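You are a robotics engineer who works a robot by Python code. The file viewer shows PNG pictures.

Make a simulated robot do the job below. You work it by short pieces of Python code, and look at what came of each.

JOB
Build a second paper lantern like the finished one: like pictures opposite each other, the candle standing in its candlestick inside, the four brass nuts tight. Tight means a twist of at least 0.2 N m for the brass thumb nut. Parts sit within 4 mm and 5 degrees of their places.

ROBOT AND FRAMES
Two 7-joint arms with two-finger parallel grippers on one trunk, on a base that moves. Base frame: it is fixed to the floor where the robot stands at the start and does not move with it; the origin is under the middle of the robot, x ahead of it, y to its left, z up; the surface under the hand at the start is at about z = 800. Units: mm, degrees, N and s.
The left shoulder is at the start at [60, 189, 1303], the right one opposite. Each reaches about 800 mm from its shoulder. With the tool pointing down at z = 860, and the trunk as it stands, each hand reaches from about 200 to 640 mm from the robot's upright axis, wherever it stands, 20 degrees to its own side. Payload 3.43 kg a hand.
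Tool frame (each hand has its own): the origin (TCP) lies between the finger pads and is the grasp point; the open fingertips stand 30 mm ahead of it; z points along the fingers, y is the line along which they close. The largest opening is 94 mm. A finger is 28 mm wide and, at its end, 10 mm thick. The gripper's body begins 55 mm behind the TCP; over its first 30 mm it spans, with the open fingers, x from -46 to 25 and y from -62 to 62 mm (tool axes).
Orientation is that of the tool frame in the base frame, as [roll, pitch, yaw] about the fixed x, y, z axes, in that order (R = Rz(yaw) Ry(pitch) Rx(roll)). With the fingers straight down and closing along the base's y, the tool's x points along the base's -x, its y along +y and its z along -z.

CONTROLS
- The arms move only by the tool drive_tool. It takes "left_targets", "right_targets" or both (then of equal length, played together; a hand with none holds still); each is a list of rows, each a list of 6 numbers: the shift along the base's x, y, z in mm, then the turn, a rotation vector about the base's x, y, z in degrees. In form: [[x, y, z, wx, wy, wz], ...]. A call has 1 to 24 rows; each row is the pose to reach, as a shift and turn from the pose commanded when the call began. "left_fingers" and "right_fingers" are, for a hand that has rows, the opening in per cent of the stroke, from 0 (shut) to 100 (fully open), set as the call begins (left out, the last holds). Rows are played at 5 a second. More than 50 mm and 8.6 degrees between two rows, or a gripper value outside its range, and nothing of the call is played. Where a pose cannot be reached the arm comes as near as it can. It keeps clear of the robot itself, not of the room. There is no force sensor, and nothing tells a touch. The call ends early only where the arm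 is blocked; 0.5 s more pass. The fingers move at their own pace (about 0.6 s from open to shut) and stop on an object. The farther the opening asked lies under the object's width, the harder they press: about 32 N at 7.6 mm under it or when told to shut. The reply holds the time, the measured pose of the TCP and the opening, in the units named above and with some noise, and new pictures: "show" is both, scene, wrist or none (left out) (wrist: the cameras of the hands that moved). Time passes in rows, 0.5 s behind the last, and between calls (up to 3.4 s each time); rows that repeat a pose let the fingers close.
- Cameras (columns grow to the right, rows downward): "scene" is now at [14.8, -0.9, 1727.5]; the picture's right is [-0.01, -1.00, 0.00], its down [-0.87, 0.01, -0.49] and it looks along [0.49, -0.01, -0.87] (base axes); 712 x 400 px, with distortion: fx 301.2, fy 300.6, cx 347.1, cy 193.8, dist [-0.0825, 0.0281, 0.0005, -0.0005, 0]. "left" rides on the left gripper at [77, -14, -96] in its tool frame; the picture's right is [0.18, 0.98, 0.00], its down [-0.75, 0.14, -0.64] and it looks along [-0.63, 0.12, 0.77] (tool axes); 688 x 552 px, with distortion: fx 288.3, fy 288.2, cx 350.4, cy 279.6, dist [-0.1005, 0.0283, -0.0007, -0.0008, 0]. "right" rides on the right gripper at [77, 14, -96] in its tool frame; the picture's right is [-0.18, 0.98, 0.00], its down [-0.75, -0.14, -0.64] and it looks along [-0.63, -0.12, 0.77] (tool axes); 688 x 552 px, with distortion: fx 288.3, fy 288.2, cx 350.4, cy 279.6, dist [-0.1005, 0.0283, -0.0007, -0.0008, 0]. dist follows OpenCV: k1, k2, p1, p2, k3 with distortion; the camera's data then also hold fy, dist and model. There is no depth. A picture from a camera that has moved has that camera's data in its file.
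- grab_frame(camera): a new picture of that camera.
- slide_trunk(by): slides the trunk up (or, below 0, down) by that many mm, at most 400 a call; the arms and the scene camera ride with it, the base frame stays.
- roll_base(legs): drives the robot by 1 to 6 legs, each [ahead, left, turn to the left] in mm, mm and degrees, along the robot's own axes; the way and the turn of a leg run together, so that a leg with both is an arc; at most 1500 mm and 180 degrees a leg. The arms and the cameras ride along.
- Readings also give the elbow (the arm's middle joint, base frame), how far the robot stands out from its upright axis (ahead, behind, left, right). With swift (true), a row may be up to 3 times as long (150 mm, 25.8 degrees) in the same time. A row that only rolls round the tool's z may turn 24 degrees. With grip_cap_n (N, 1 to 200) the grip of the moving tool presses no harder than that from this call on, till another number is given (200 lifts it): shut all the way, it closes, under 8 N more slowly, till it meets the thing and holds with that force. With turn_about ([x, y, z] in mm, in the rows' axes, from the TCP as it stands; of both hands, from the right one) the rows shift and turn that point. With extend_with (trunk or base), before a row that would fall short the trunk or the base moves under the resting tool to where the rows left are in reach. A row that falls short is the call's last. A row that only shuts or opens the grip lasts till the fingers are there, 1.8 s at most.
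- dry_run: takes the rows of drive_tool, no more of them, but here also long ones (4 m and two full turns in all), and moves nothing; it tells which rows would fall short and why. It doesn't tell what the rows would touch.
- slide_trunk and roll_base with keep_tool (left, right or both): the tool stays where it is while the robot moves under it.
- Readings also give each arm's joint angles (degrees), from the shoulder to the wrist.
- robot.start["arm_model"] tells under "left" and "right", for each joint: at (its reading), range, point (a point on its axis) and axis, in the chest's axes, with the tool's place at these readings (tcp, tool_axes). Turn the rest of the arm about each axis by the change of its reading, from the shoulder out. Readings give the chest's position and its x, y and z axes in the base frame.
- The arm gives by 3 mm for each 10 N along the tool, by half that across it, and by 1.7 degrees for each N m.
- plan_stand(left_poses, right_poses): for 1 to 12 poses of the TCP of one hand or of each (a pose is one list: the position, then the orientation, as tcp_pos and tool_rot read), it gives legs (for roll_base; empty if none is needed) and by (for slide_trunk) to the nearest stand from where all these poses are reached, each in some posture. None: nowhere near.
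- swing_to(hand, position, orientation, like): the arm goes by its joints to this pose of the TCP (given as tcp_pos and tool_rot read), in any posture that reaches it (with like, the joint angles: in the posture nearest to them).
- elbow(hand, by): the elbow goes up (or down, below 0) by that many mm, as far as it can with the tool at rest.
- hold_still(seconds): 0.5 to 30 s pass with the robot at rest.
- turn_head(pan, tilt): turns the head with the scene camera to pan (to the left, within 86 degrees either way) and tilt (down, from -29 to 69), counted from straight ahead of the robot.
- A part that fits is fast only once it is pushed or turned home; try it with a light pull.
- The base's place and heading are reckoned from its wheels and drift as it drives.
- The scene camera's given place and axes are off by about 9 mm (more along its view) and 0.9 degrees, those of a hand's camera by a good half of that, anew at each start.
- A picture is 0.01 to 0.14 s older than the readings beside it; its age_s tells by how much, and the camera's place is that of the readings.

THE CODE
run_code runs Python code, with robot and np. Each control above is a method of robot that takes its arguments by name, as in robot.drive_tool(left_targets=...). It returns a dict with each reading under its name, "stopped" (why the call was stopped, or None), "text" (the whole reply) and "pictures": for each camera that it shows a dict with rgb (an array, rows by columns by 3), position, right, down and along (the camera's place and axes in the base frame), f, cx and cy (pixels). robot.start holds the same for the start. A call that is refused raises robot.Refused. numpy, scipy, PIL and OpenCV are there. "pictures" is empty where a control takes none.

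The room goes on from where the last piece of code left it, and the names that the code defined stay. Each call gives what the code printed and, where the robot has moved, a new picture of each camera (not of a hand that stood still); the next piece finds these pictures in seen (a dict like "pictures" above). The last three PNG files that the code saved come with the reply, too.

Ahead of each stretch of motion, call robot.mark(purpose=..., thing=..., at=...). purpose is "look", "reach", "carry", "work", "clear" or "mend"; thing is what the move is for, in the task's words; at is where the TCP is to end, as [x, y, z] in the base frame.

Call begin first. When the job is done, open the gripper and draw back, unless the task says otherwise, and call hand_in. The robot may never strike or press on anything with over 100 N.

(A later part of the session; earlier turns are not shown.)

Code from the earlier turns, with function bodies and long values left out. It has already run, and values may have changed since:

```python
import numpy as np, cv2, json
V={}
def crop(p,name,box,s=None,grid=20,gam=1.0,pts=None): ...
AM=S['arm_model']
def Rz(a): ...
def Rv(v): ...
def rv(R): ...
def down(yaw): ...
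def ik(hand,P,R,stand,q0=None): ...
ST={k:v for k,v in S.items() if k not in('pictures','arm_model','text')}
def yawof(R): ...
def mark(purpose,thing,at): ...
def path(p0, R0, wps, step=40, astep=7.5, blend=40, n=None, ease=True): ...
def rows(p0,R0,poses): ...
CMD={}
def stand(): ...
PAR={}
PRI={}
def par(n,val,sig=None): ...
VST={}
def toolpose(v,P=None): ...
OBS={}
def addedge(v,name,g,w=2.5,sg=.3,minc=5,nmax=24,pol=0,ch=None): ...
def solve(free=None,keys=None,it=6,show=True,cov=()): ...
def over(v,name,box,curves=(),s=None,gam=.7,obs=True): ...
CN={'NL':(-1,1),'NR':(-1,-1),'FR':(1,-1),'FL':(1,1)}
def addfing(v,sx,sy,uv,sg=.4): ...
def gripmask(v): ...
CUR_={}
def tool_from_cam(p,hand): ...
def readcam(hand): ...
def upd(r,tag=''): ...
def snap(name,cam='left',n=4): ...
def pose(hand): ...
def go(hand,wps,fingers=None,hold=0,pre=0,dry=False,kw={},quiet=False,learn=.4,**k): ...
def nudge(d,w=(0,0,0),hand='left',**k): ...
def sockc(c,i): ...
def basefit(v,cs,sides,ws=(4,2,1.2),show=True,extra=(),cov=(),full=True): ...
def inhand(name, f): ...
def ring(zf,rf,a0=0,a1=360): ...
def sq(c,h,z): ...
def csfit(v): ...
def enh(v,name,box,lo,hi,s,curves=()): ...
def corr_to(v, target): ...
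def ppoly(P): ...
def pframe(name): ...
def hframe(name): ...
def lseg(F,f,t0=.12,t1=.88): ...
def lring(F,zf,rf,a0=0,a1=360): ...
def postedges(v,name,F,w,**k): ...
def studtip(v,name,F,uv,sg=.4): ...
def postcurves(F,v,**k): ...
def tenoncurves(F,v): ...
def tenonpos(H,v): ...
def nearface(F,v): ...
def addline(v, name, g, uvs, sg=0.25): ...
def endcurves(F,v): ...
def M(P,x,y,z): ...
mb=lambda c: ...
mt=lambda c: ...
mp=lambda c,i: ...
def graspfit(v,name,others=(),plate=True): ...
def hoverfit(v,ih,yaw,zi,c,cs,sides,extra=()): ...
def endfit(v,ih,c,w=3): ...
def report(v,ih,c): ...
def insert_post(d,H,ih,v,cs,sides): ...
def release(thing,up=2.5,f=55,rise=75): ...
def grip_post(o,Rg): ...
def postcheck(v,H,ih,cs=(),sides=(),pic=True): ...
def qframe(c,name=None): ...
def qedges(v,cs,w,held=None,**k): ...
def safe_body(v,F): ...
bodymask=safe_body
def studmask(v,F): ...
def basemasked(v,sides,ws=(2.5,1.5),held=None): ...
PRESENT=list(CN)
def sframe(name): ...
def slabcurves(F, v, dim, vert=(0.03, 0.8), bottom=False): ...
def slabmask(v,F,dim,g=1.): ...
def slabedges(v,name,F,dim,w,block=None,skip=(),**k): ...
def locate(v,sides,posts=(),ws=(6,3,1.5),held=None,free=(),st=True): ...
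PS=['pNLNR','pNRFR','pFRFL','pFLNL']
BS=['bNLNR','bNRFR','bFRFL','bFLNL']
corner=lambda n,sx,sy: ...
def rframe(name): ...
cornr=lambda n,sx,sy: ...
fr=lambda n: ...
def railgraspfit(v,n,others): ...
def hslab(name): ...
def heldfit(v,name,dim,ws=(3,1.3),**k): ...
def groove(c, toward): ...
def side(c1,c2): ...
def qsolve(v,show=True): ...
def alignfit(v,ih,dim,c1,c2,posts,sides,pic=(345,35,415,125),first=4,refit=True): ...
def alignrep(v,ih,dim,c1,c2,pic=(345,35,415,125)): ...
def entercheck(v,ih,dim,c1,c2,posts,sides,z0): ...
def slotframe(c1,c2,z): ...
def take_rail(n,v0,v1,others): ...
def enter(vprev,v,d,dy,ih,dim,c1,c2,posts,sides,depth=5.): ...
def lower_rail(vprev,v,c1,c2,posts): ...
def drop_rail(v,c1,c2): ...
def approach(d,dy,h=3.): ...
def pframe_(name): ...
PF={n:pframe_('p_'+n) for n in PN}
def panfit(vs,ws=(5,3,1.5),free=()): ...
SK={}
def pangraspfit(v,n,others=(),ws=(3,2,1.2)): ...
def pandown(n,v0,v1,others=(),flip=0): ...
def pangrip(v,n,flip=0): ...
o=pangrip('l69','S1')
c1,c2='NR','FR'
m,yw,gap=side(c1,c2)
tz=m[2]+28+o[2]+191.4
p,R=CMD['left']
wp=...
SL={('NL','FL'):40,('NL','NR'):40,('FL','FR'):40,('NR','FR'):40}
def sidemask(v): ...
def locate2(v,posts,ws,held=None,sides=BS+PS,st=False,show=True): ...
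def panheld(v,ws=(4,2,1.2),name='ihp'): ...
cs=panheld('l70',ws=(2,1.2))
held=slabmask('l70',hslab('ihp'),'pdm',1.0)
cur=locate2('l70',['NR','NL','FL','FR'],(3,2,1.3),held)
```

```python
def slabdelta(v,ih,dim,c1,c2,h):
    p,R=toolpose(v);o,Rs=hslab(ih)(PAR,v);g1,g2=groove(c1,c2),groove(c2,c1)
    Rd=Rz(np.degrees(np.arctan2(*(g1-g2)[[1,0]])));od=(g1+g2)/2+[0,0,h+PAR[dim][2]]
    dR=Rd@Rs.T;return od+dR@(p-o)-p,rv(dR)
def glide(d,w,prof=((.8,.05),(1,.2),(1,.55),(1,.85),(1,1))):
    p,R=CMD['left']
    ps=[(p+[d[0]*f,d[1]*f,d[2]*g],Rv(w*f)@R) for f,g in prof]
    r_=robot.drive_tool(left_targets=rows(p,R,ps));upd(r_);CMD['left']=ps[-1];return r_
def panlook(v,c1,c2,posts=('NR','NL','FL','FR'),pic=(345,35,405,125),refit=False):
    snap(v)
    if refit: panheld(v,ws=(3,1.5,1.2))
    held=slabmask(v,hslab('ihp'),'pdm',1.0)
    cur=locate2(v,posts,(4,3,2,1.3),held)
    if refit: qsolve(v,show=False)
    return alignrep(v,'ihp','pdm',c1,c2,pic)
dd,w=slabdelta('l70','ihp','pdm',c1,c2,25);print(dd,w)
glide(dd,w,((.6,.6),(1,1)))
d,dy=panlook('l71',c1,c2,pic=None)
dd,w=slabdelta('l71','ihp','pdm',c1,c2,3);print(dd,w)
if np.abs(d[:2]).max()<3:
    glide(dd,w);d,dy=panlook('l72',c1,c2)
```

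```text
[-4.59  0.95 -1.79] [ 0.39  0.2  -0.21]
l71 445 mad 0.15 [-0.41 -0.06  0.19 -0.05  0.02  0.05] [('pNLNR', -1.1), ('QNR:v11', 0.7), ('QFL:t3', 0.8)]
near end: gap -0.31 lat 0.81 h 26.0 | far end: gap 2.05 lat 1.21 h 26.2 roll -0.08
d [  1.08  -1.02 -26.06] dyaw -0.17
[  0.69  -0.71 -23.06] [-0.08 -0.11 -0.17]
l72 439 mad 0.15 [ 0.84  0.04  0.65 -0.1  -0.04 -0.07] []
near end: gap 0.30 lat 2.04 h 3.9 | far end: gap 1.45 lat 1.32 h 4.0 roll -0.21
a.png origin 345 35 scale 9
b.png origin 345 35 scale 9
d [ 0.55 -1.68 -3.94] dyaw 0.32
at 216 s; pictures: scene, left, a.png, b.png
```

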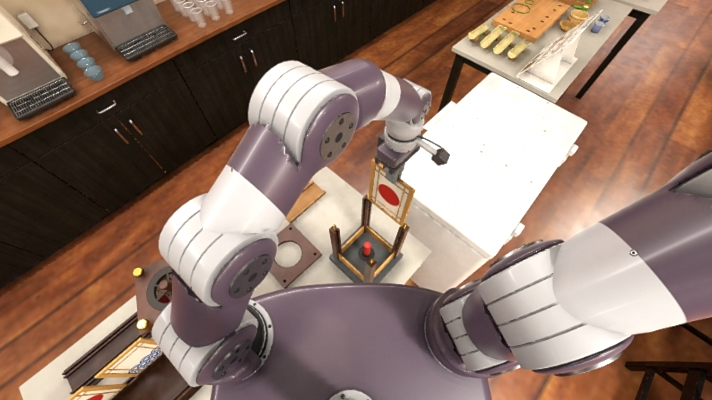

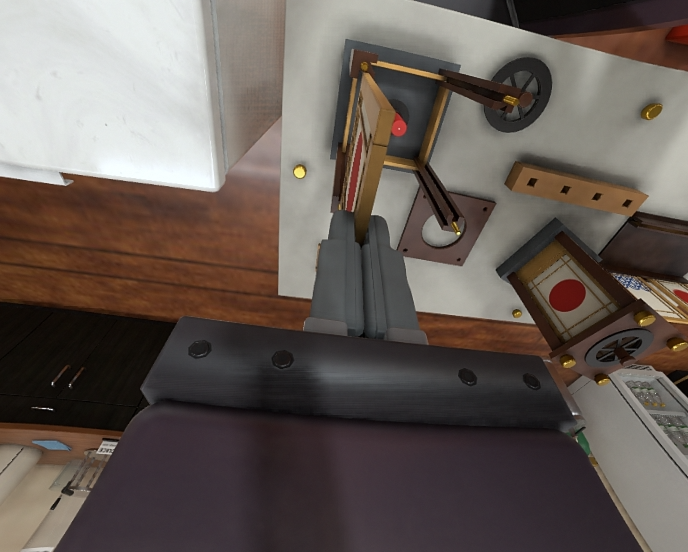

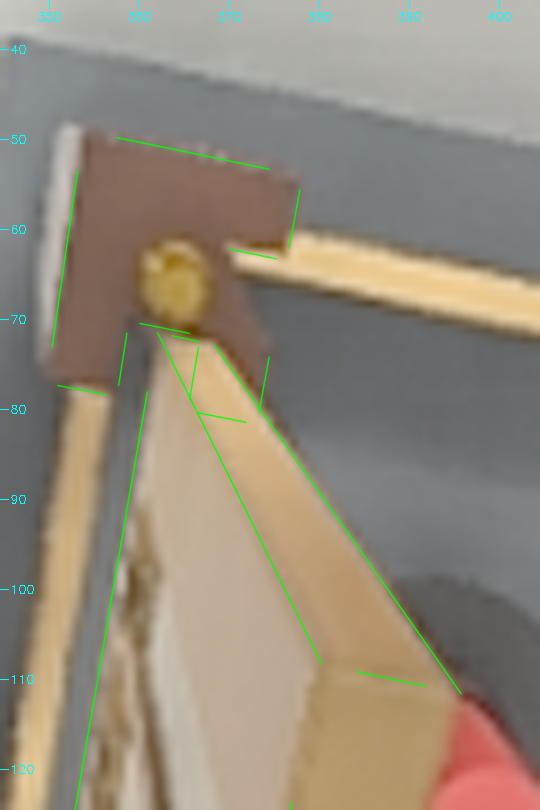

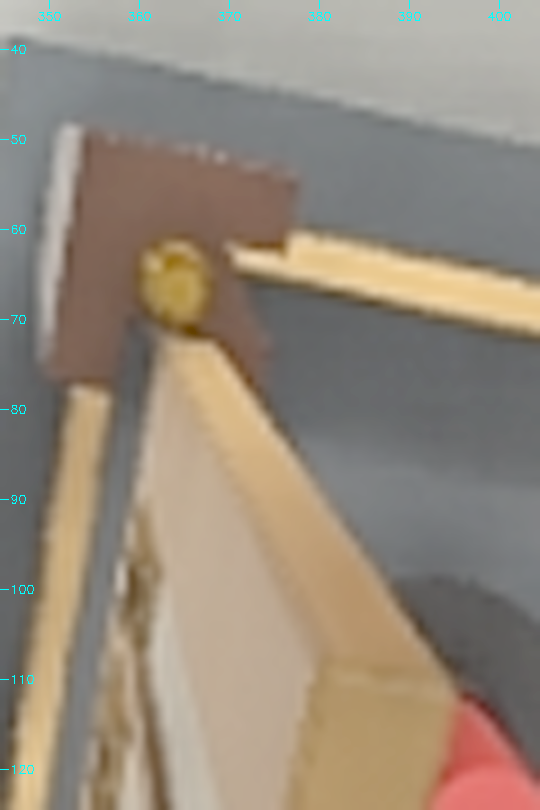

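```python
glide(np.array([d[0],d[1],d[2]+2]),np.array([0,0,dy*.6]),((1,1),))
d,dy=panlook('l73',c1,c2)
```

```text
l73 435 mad 0.15 [-0.41  0.88 -0.95 -0.02  0.03  0.11] []
near end: gap 0.17 lat 0.74 h 2.2 | far end: gap 1.58 lat 0.06 h 2.3 roll -0.24
a.png origin 345 35 scale 9
b.png origin 345 35 scale 9
d [ 0.69 -0.4  -2.24] dyaw 0.3
at 216 s; pictures: scene, a.png, b.png
```

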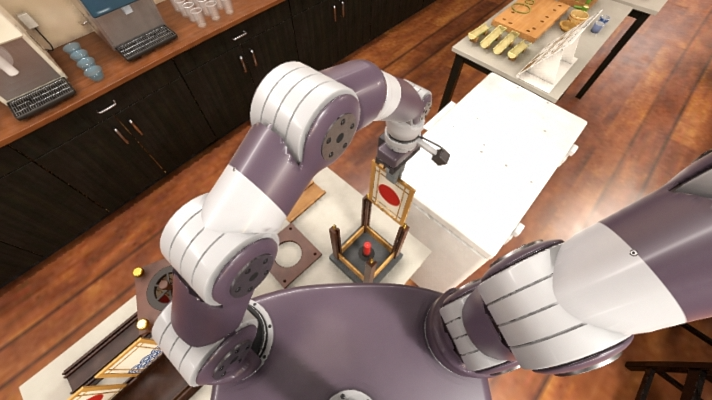

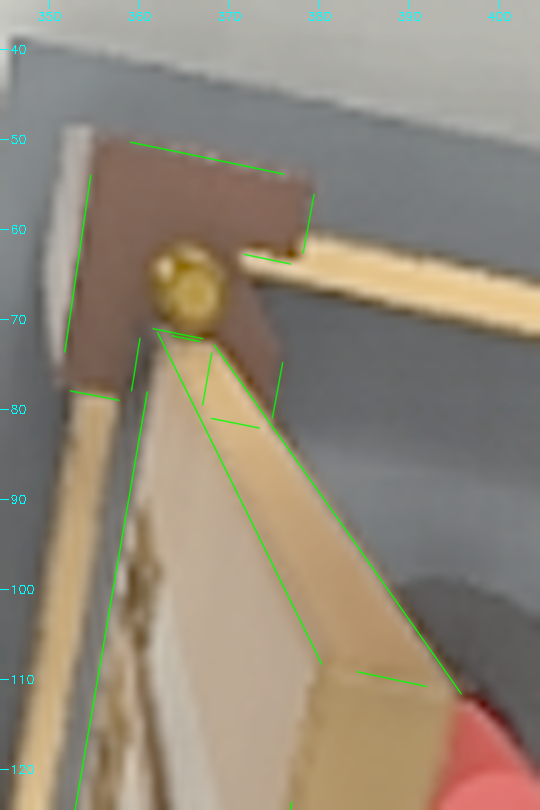

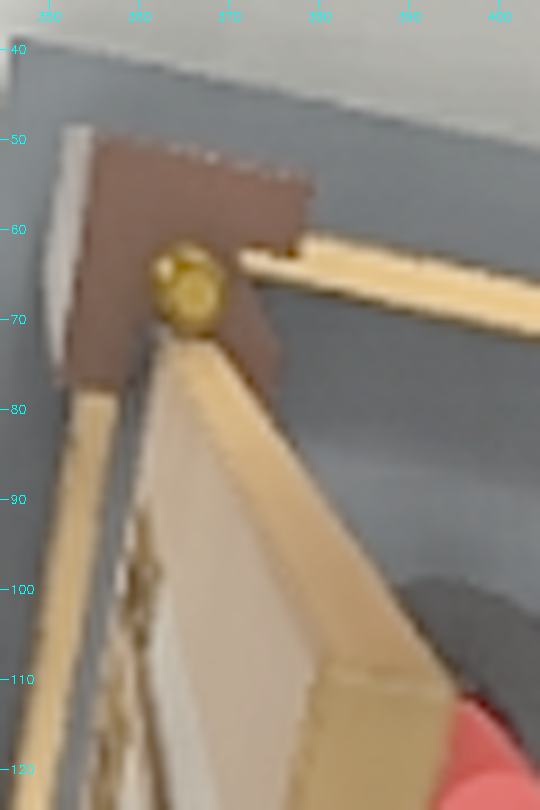

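```python
def panenter(vprev,v,d,dy,c1,c2,depth=6.):
    dz=d[2]-depth;z0=toolpose(vprev)[0][2]
    glide(np.array([d[0],d[1],dz]),np.array([0,0,dy*.7]),((1,.06),(1,.4),(1,.7),(1,1)))
    d2,dy2=panlook(v,c1,c2)
    short=toolpose(v)[0][2]-z0-dz
    keep=PAR['ihp'].copy();par('ihtmp',keep,[1,.3,1,.6,1.5,.15]);heldfit(v,'ihtmp','pdm',ws=(4,1.5),vert=(.03,.9),bottom=True,skip=('v2','t2','v3','b1'))
    for k in[q for q in OBS if q[1][:5]=='ihtmp']: del OBS[k]
    print('short',round(short,2),'in-hand change',PAR['ihtmp']-keep);return short,PAR['ihtmp']-keep
short,dih=panenter('l73','l74',d,dy,c1,c2)
```

```text
l74 434 mad 0.17 [ 0.36  0.48 -0.26 -0.02  0.07  0.04] [('pNLNR', -1.1), ('QFL:v6', -0.6)]
near end: gap 0.72 lat -0.30 h -6.3 | far end: gap 1.02 lat 0.20 h -6.1 roll -0.24
a.png origin 345 35 scale 9
b.png origin 345 35 scale 9
d [0.17 0.05 6.18] dyaw -0.22
ihtmp [-1.59  0.05 14.81  0.68  0.44 -0.13] [('ihtmp:t0', 5, -0.06), ('ihtmp:t1', 3, -0.06), ('ihtmp:v1', 18, 0.0), ('ihtmp:b2', 11, -0.04)]
short -0.18 in-hand change [ 0.1  -0.05  0.01  0.64  0.53 -0.04]
at 217 s; pictures: scene, left, a.png, b.png
```

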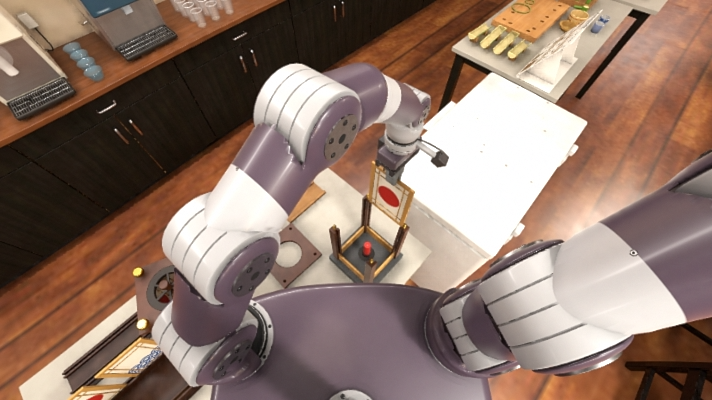

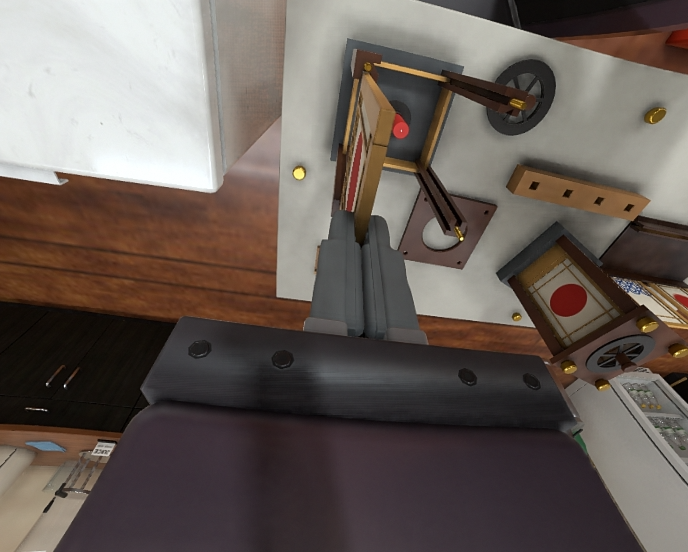

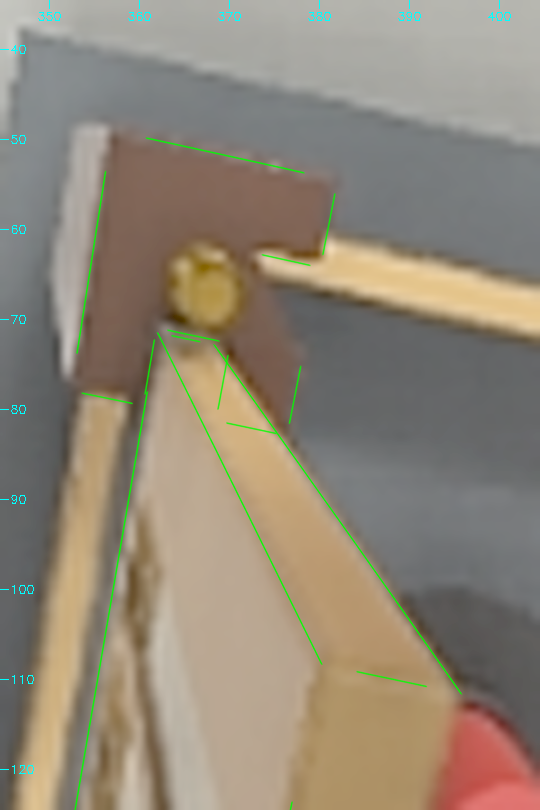

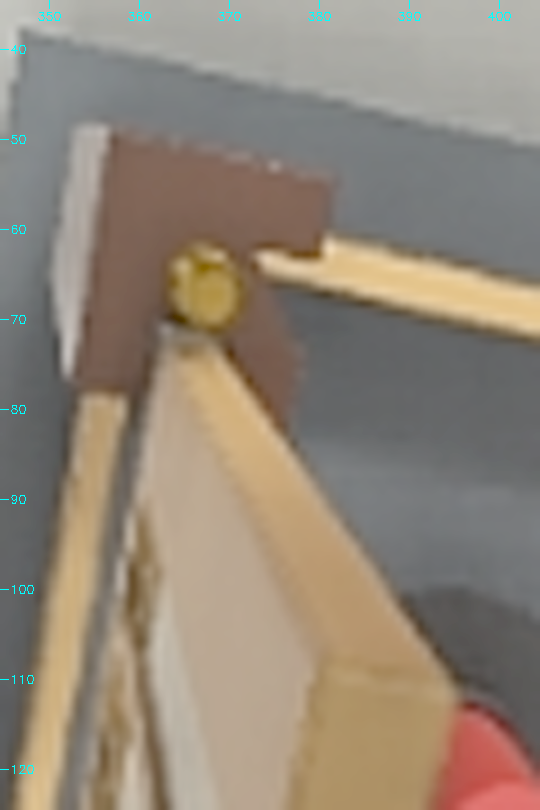

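```python
def panlower(vprev,v,c1,c2):
    dd,w=slabdelta(vprev,'ihp','pdm',c1,c2,0);p,R=toolpose(vprev)
    zt=PAR['basez'][0]+40+191.4+PAR['ihp'][2];dz=zt-1.0-p[2]
    pc,Rc_=CMD['left']
    go('left',[(pc+[dd[0],dd[1],dz*.3],Rv(w)@Rc_),(pc+[dd[0],dd[1],dz+12],Rv(w)@Rc_)],step=24,blend=5,learn=0,quiet=True) if False else None
    zs=np.r_[np.cumsum([8,16,22,24,24,24,24,20,14,8,4,2])];zs=zs/zs[-1]*dz
    ps=[(pc+[dd[0]*min(1,(i+1)/3),dd[1]*min(1,(i+1)/3),z],Rv(w*min(1,(i+1)/3))@Rc_) for i,z in enumerate(zs)]
    r_=robot.drive_tool(left_targets=rows(pc,Rc_,ps));upd(r_);CMD['left']=ps[-1];print(r_['stopped'])
    snap(v);held=slabmask(v,hslab('ihp'),'pdm',1.0)
    cur=locate2(v,('NR','NL','FL','FR'),(4,3,2,1.3),held)
    heldfit(v,'ihp','pdm',ws=(4,1.5),vert=None,skip=('t3',))
    o,Rs=hslab('ihp')(PAR,v);print('tool z',toolpose(v)[0][2],'target',zt,'panel top',o,'tilt',np.degrees(Rs[:2,2]))
    over(v,'a.png',(300,0,480,260),list(slabcurves(slotframe(c1,c2,231.4),v,'pdm',vert=None).values())+list(postcurves(qframe(c1),v,vert=None).values()),s=4,obs=False)
panlower('l74','l75',c1,c2)
```

```text
None
l75 342 mad 0.16 [-0.1   0.8   0.62 -0.08 -0.    0.03] [('QNR:t9', 1.2), ('QNR:t11', 1.0)]
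ihp [-1.56  0.17 14.79  0.   -0.11 -0.12] [('ihp:t0', 5, -0.02), ('ihp:t1', 3, 0.02), ('ihp:t2', 5, 0.01)]
tool z 1081.8261049798132 target 1081.4661425389202 panel top [ 370.79 -588.19 1067.04] tilt [-0.18 -0.03]
a.png origin 300 0 scale 4
at 220 s; pictures: scene, left, a.png
```

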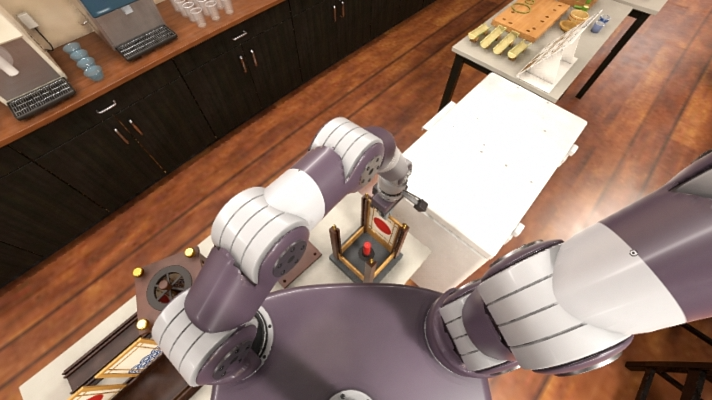

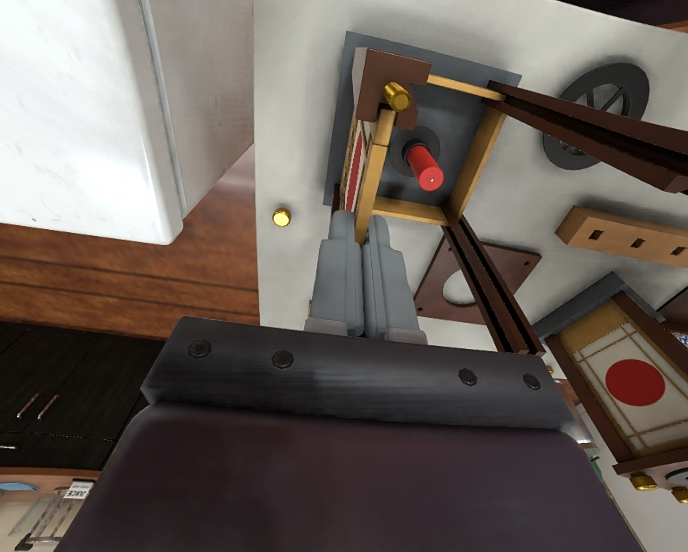

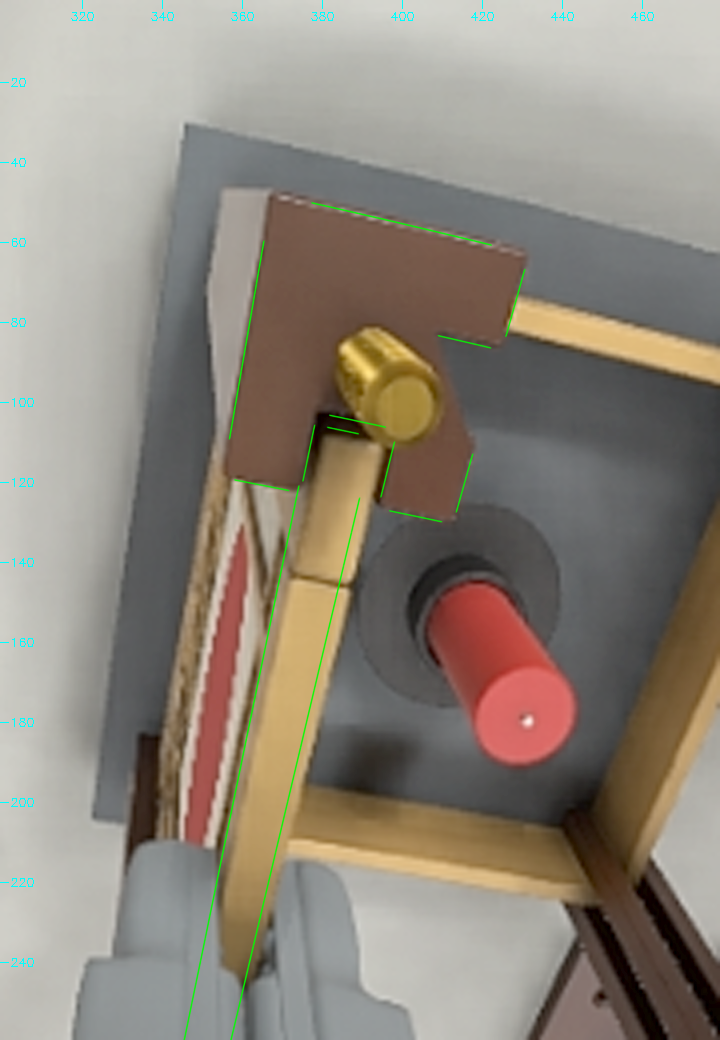

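```python
SL[('NR','FR')]=231.4
def panrelease():
    p,R=CMD['left'];mark('clear','panel',p+[0,0,70])
    go('left',[(p+[0,0,1],R)],fingers=30,n=1,learn=0,quiet=True)
panrelease()
a=PAR['p_W2'];p,R=CMD['left']
wp=[(np.r_[p[:2],1150],R),((500,-330,1170),down(-30)),((590,-60,1172),down(-62)),((a[0],a[1]-10,1160),down(a[2]-178)),((a[0],a[1],1110),down(a[2]-180)),((a[0],a[1],1045),down(a[2]-180))]
go('left',wp,step=48,astep=8.2,blend=40,dry=True)
```

```text
every row is in reach 23
at 221 s; pictures: scene, left
```

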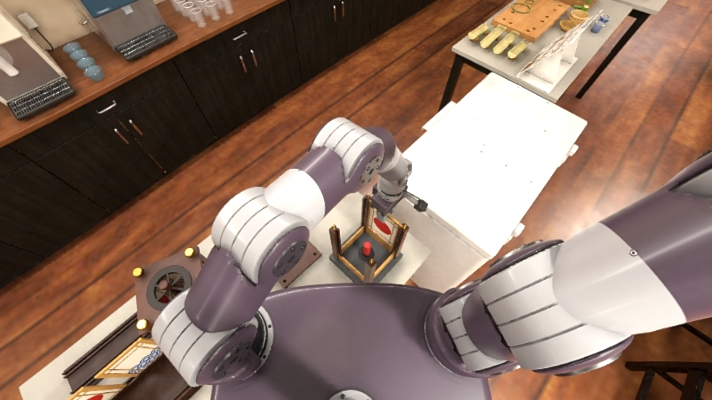

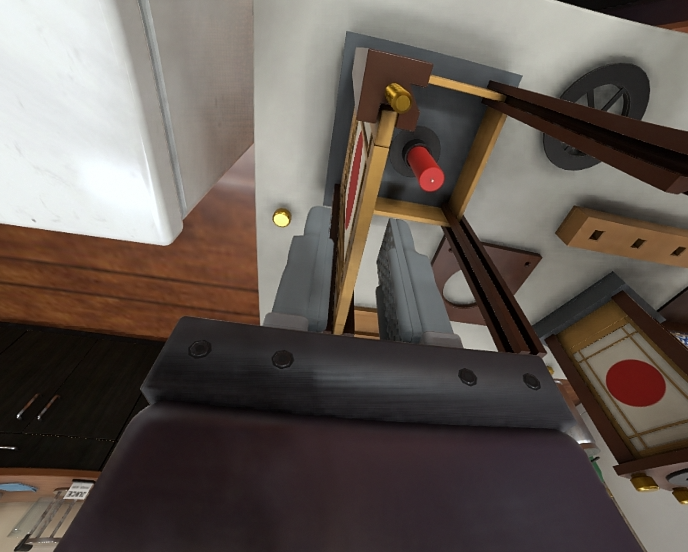

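```python
mark('reach','waves panel',[a[0],a[1],1012])
go('left',wp,step=48,astep=8.2,blend=40)
o,Rg=pangraspfit('l76','W2',[],ws=(6,3,1.2))
```

```text
left t=226.3 pos [ 615.99  178.16 1043.53] yaw -90.49 zaxis [ 0.1  -0.01] w 27.8 q [92.4, 53.3, 31.4, 75.2, 0.4, 20.0, -138.0] chest z 1416.5
   off cmd [-0.39 -0.63 -1.47] [-0.01 -0.1   0.03]
l76 32 mad 0.32 [ 1.02 -1.02  1.82 -0.03 -0.01 -0.05] []
tool [ 616.87  179.35 1045.38] panel in tool [-0.58 -0.53 49.06] yaw -90.50961951717585 tilt [0.05 0.01]
a.png origin 300 0 scale 4
at 226 s; pictures: scene, right, left, a.png
```

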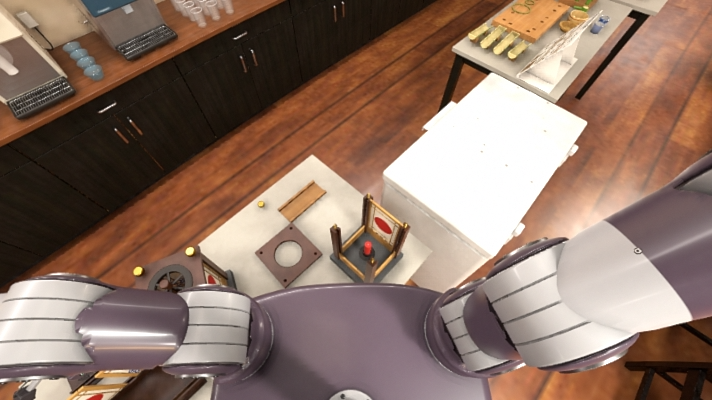

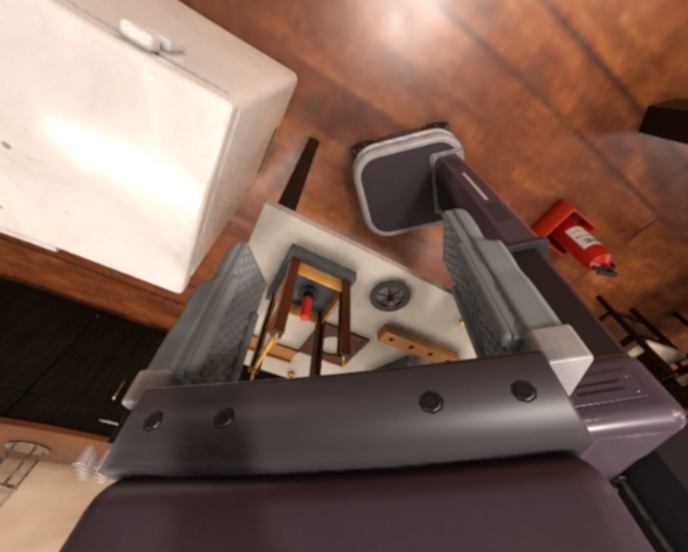

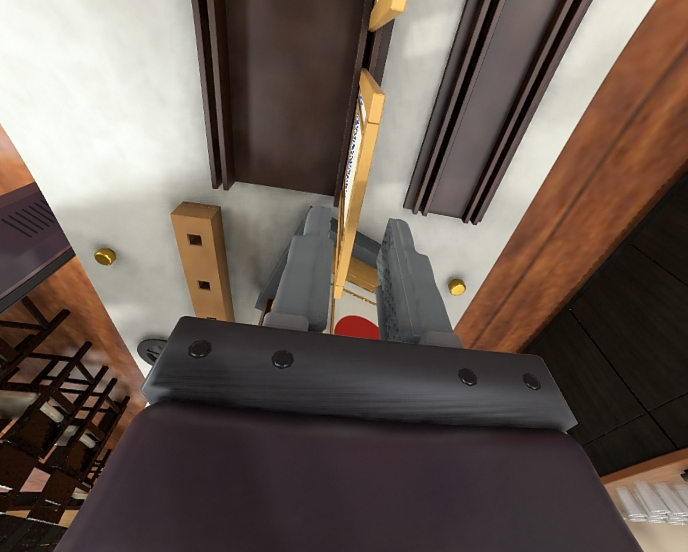

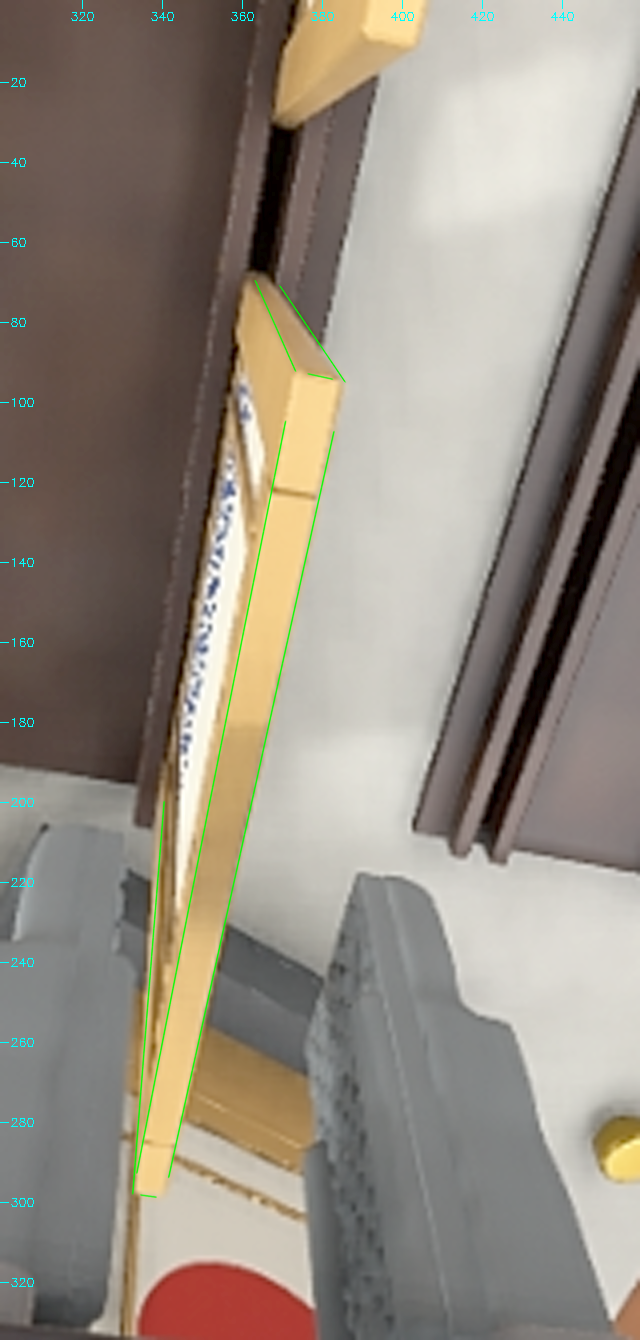

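```python
o,Rg=pandown('W2','l76','l77',[],flip=180)
o=pangrip('l77','W2')
c1,c2='FL','FR'
m,yw,gap=side(c1,c2);tz=m[2]+27+o[2]+191.4;print(m,yw,gap,tz)
p,R=CMD['left']
mark('carry','waves panel',[m[0],m[1],1082])
wp=[(np.r_[p[:2],1338],R),((575,-60,1340),down(-90)),((505,-320,1332),down(-90)),((m[0]+5,m[1]+22,1315),down(yw)),((m[0],m[1],tz),down(yw))]
if 4<ST['left_width']<6.5:
    go('left',wp,step=46,astep=8.2,blend=35,dry=True)
    go('left',wp,step=46,astep=8.2,blend=35)
    d,dy=panlook('l78',c1,c2,refit=True)
```

```text
l77 35 mad 0.23 [ 0.56 -0.54 -0.02  0.01 -0.   -0.06] []
tool [ 616.27  178.02 1011.6 ] panel in tool [ 0.78  0.09 15.28] yaw -90.46493238942519 tilt [ 0.02 -0.08]
a.png origin 300 0 scale 4
in tool [ 0.78  0.1  15.34]
width 4.2
[ 440.19 -519.24 1066.98] -90.00260044940947 131.99423553769938 1300.7216862207845
every row is in reach 13
left t=235.0 pos [ 439.11 -520.22 1301.71] yaw -90.02 zaxis [-0.17  0.27] w 4.2 q [-29.6, 24.0, 13.3, 96.7, 0.0, 46.2, -15.1] chest z 1419.3
   off cmd [-1.08 -0.98  0.99] [ 0.27  0.17 -0.02]
ihp [ 0.7   0.07 15.35  0.01  0.06 -0.03] [('ihp:t0', 5, -0.06), ('ihp:t1', 3, -0.15), ('ihp:v1', 18, 0.03), ('ihp:b1', 3, 0.07), ('ihp:b2', 11, -0.01)]
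l78 455 mad 0.17 [ 0.91  0.28  0.14  0.05 -0.02  0.1 ] [('QNR:v2', -0.9), ('QFL:v5', 1.0)]
l78 455 mad 0.17 [ 0.94  0.1   0.28  0.07 -0.02  0.08] [('QNR:v2', -1.0), ('QFL:v5', 1.0)]
near end: gap -1.52 lat -0.27 h 28.3 | far end: gap 3.24 lat 0.24 h 27.8 roll 0.15
a.png origin 345 35 scale 9
b.png origin 345 35 scale 9
d [  0.01  -2.32 -28.04] dyaw -0.23
at 235 s; pictures: scene, left, a.png, b.png
```

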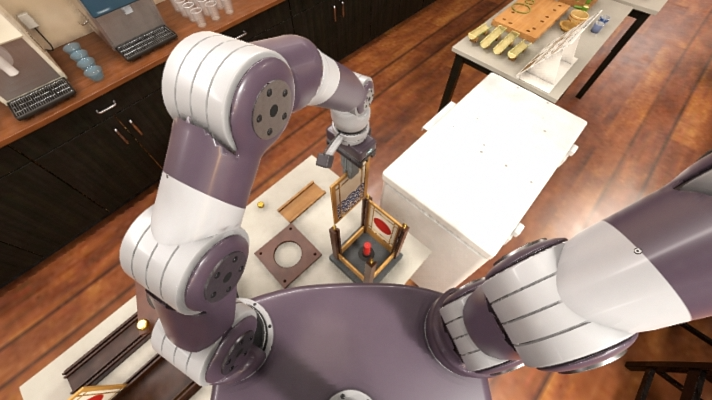

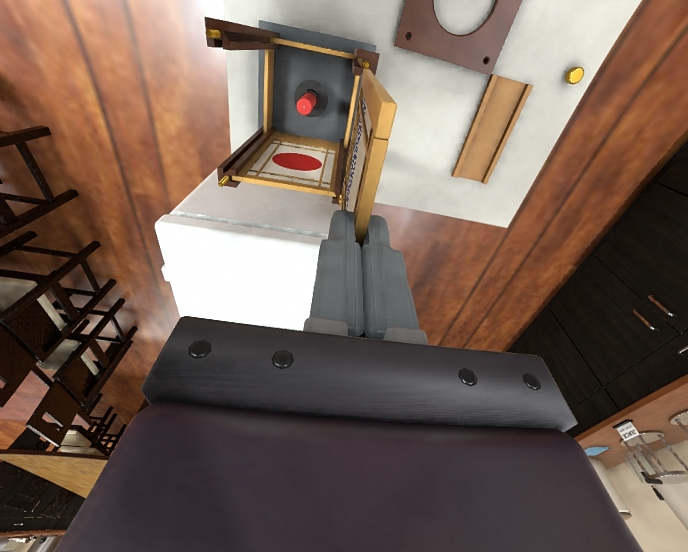

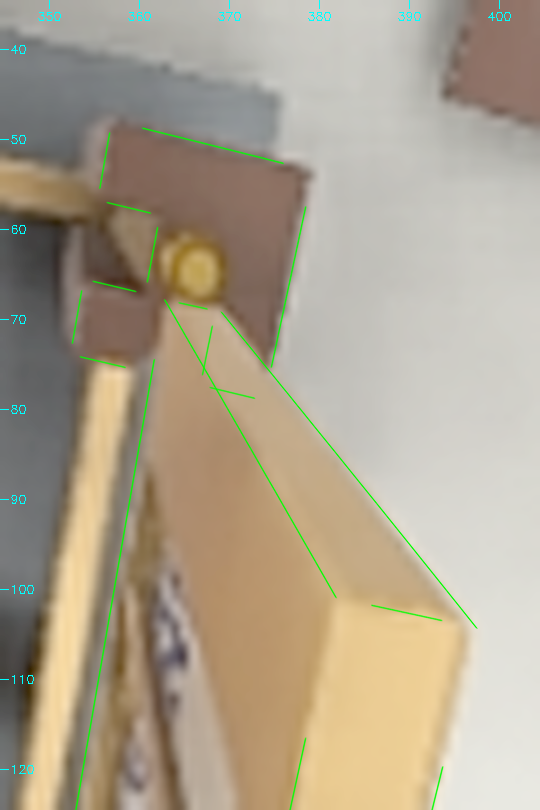

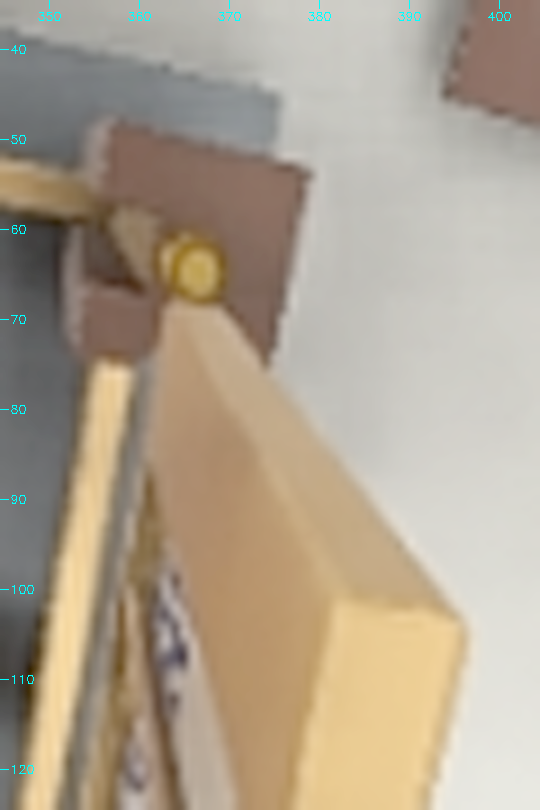

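```python
dd,w=slabdelta('l78','ihp','pdm',c1,c2,3);print(dd,w)
glide(dd,w);d,dy=panlook('l79',c1,c2)
```

```text
[ -0.52  -0.98 -25.03] [-0.37 -0.15 -0.23]
l79 423 mad 0.19 [ 1.35 -0.21  0.99  0.   -0.01 -0.  ] [('QNR:v2', -1.0), ('QFL:t5', -0.2), ('QFL:v5', 0.9)]
near end: gap 2.16 lat 0.27 h 3.2 | far end: gap -0.44 lat 0.90 h 4.3 roll 0.14
a.png origin 345 35 scale 9
b.png origin 345 35 scale 9
d [-0.58  1.31 -3.74] dyaw -0.28
at 237 s; pictures: scene, left, a.png, b.png
```

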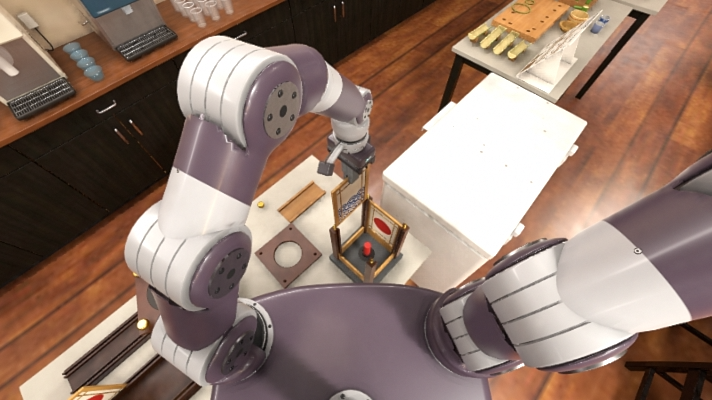

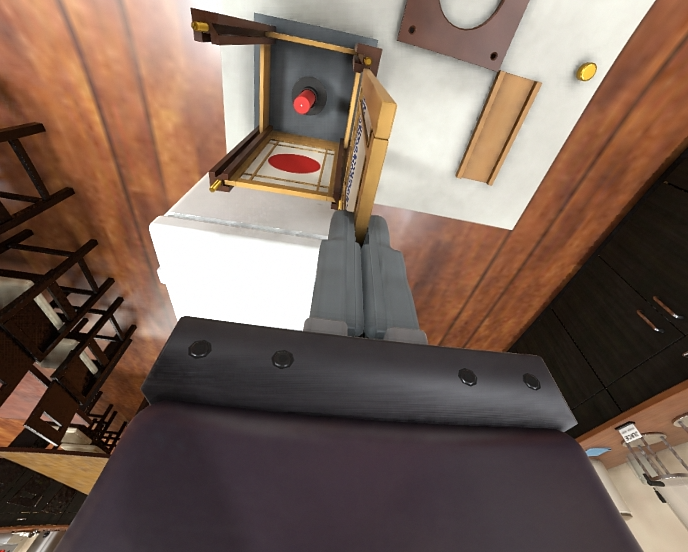

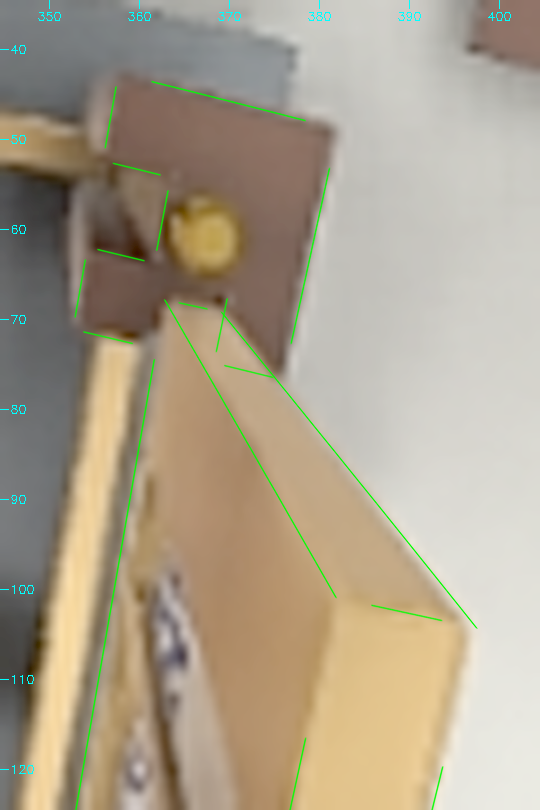

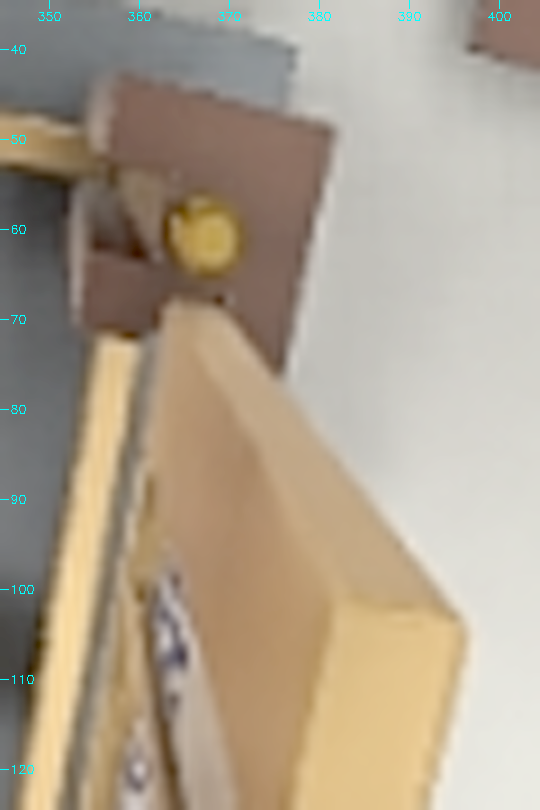

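```python
glide(np.array([d[0],d[1],d[2]+2.5]),np.array([0,0,dy*.6]),((1,1),))
d,dy=panlook('l80',c1,c2)
if np.abs(d[:2]).max()<.8: short,dih=panenter('l80','l81',d,dy,c1,c2)
```

```text
l80 410 mad 0.19 [0.64 0.6  0.88 0.05 0.02 0.01] [('QNR:v2', -1.1), ('QFL:v5', 1.0)]
near end: gap 0.24 lat -0.26 h 1.3 | far end: gap 1.48 lat -0.82 h 2.3 roll 0.12
a.png origin 345 35 scale 9
b.png origin 345 35 scale 9
d [ 0.54 -0.62 -1.83] dyaw 0.25
l81 425 mad 0.19 [ 0.15  0.38  0.12  0.03 -0.04  0.02] [('pNLNR', -0.7), ('QNR:t1', -0.4), ('QNR:v2', -0.3), ('QFL:v5', 0.9)]
near end: gap 0.99 lat 0.07 h -6.5 | far end: gap 0.73 lat -0.46 h -5.6 roll 0.14
a.png origin 345 35 scale 9
b.png origin 345 35 scale 9
d [0.2  0.12 6.06] dyaw 0.23
ihtmp [ 0.72  0.14 15.15  0.37  0.35 -0.22] [('ihtmp:t0', 5, -0.02), ('ihtmp:t1', 4, -0.15), ('ihtmp:v1', 18, 0.07), ('ihtmp:b2', 18, -0.14)]
short -0.06 in-hand change [ 0.02  0.07 -0.2   0.36  0.3  -0.19]
at 238 s; pictures: scene, left, a.png, b.png
```

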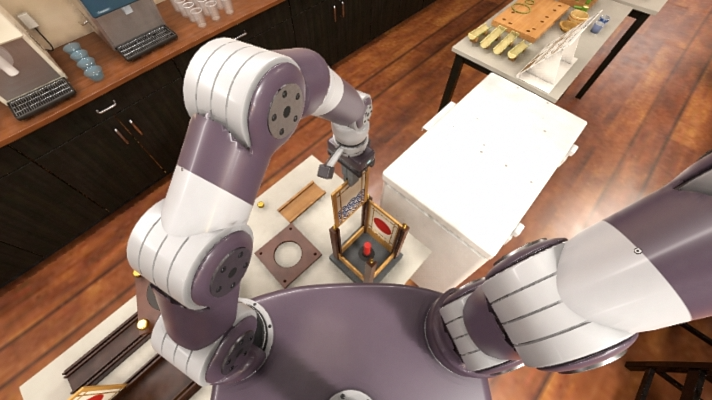

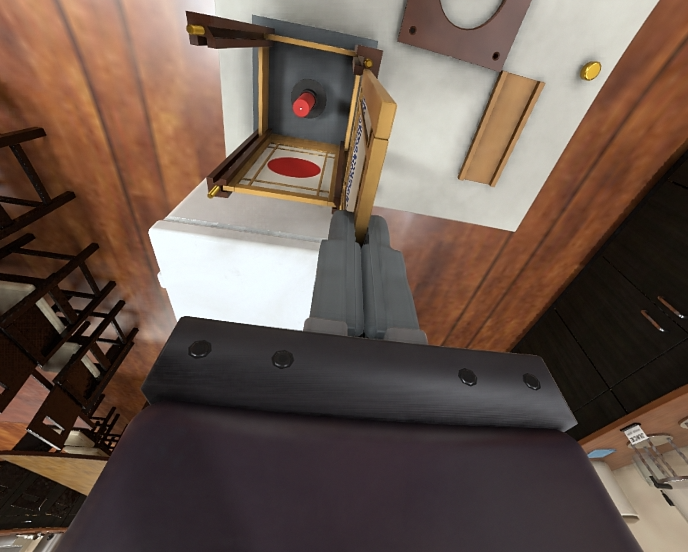

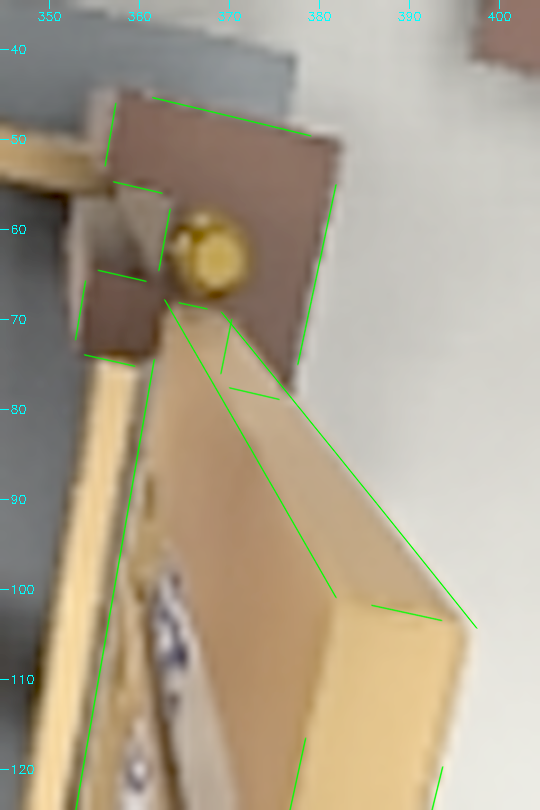

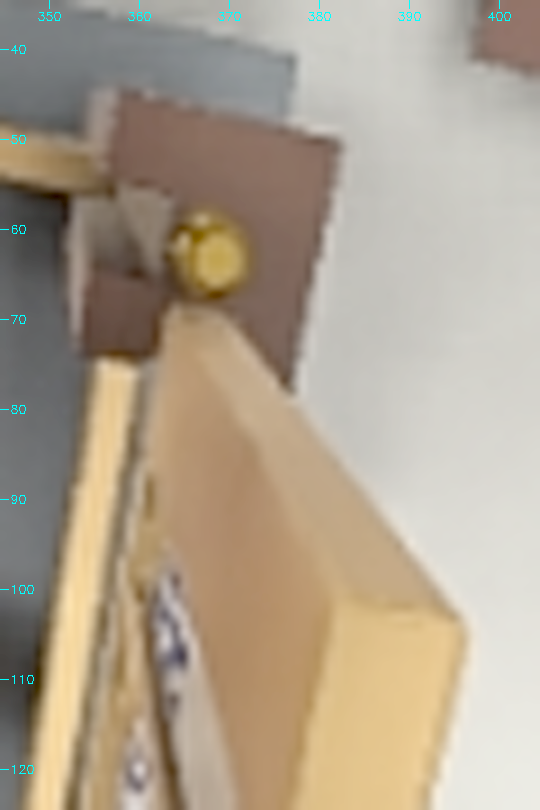

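```python
panlower('l81','l82',c1,c2)
par('p_W3',[476.5,340,89.8,0],[4,4,.7,1.5])
print(ik('left',(476,340,1012),down(-90),(*stand(),1415)),AM['left']['range'])
```

```text
None
l82 323 mad 0.22 [ 0.37 -0.33  0.81 -0.02 -0.02  0.03] [('pNLNR', 1.0), ('QNR:v2', 0.9), ('QFL:t1', -0.7), ('QFL:t2', 0.8)]
ihp [ 1.16  0.04 15.35 -0.01 -0.07 -0.05] [('ihp:t0', 5, -0.17), ('ihp:t1', 3, -0.04), ('ihp:t2', 5, -0.08)]
tool z 1082.1979441954945 target 1082.0163466108343 panel top [ 440.57 -518.49 1066.85] tilt [-0.07  0.15]
a.png origin 300 0 scale 4
(np.float64(0.0), array([ 118.,   76.,   10.,   63.,   -0.,   31., -163.])) [[-129.0, 129.0], [-18.0, 155.0], [-26.0, 95.0], [2.0, 147.0], [-164.0, 164.0], [-115.0, 55.0], [-172.0, 172.0]]
at 241 s; pictures: scene, left, a.png
```

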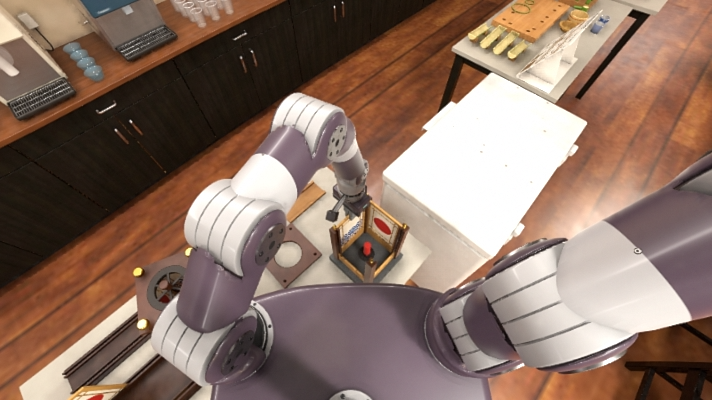

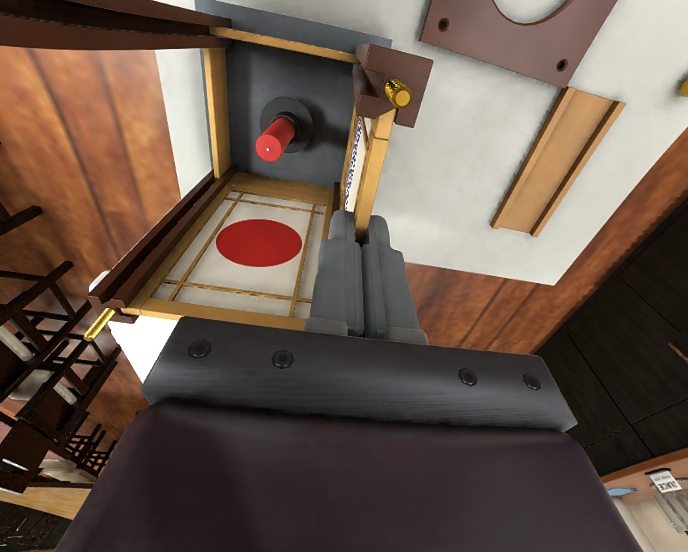

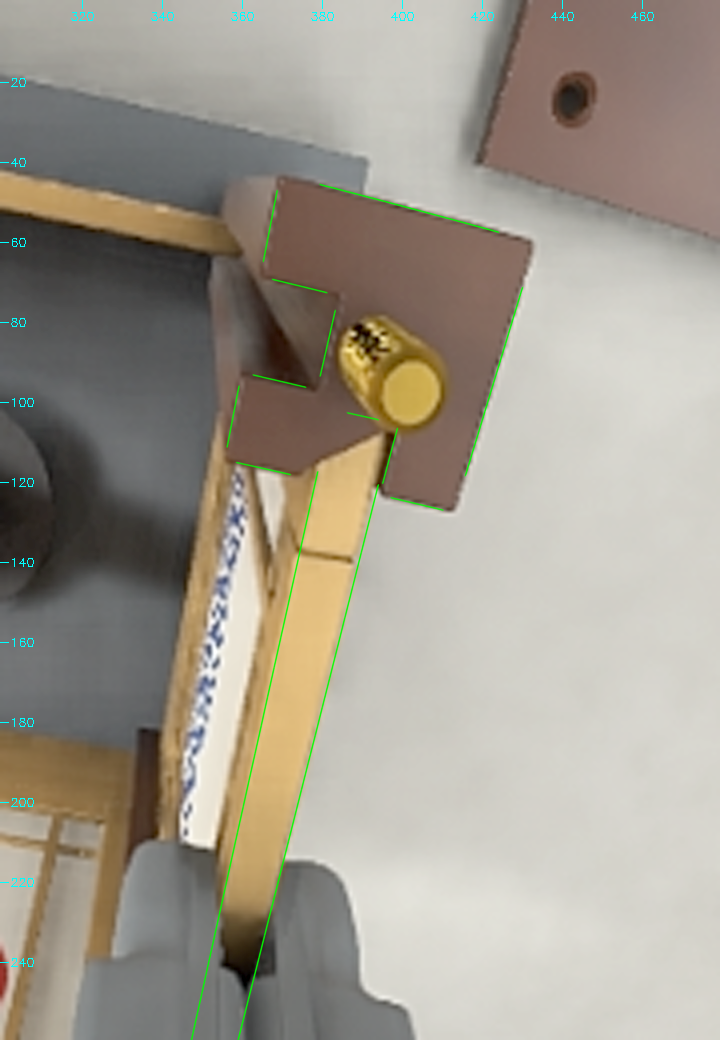

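```python
SL[('FL','FR')]=231.4
panrelease()
a=PAR['p_W3'];p,R=CMD['left']
wp=[(np.r_[p[:2],1150],R),((520,-300,1170),down(-90)),((555,-60,1172),down(-90)),((500,200,1150),down(-90)),((a[0],a[1],1100),down(a[2]-180)),((a[0],a[1],1045),down(a[2]-180))]
ps=path(p,R,wp,step=48,astep=8.2,blend=40);t=robot.dry_run(left_targets=rows(p,R,ps))['text'];print(t,len(ps))
if t.startswith('every row is in reach'):
    mark('reach','waves panel',[a[0],a[1],1012])
    go('left',wp,step=48,astep=8.2,blend=40)
    snap('l83');over('l83','a.png',(300,0,460,335),list(slabcurves(PF['W3'],'l83','pdm',vert=(0,.85)).values()),s=4,obs=False)
```

```text
every row is in reach 23
left t=247.6 pos [ 475.76  340.75 1045.19] yaw -90.05 zaxis [ 0.1  -0.15] w 28.0 q [118.3, 64.3, 25.7, 54.5, 0.3, 35.5, -163.3] chest z 1416.1
   off cmd [-0.74  0.75  0.19] [-0.15 -0.1   0.15]
a.png origin 300 0 scale 4
at 248 s; pictures: scene, right, left, a.png
```

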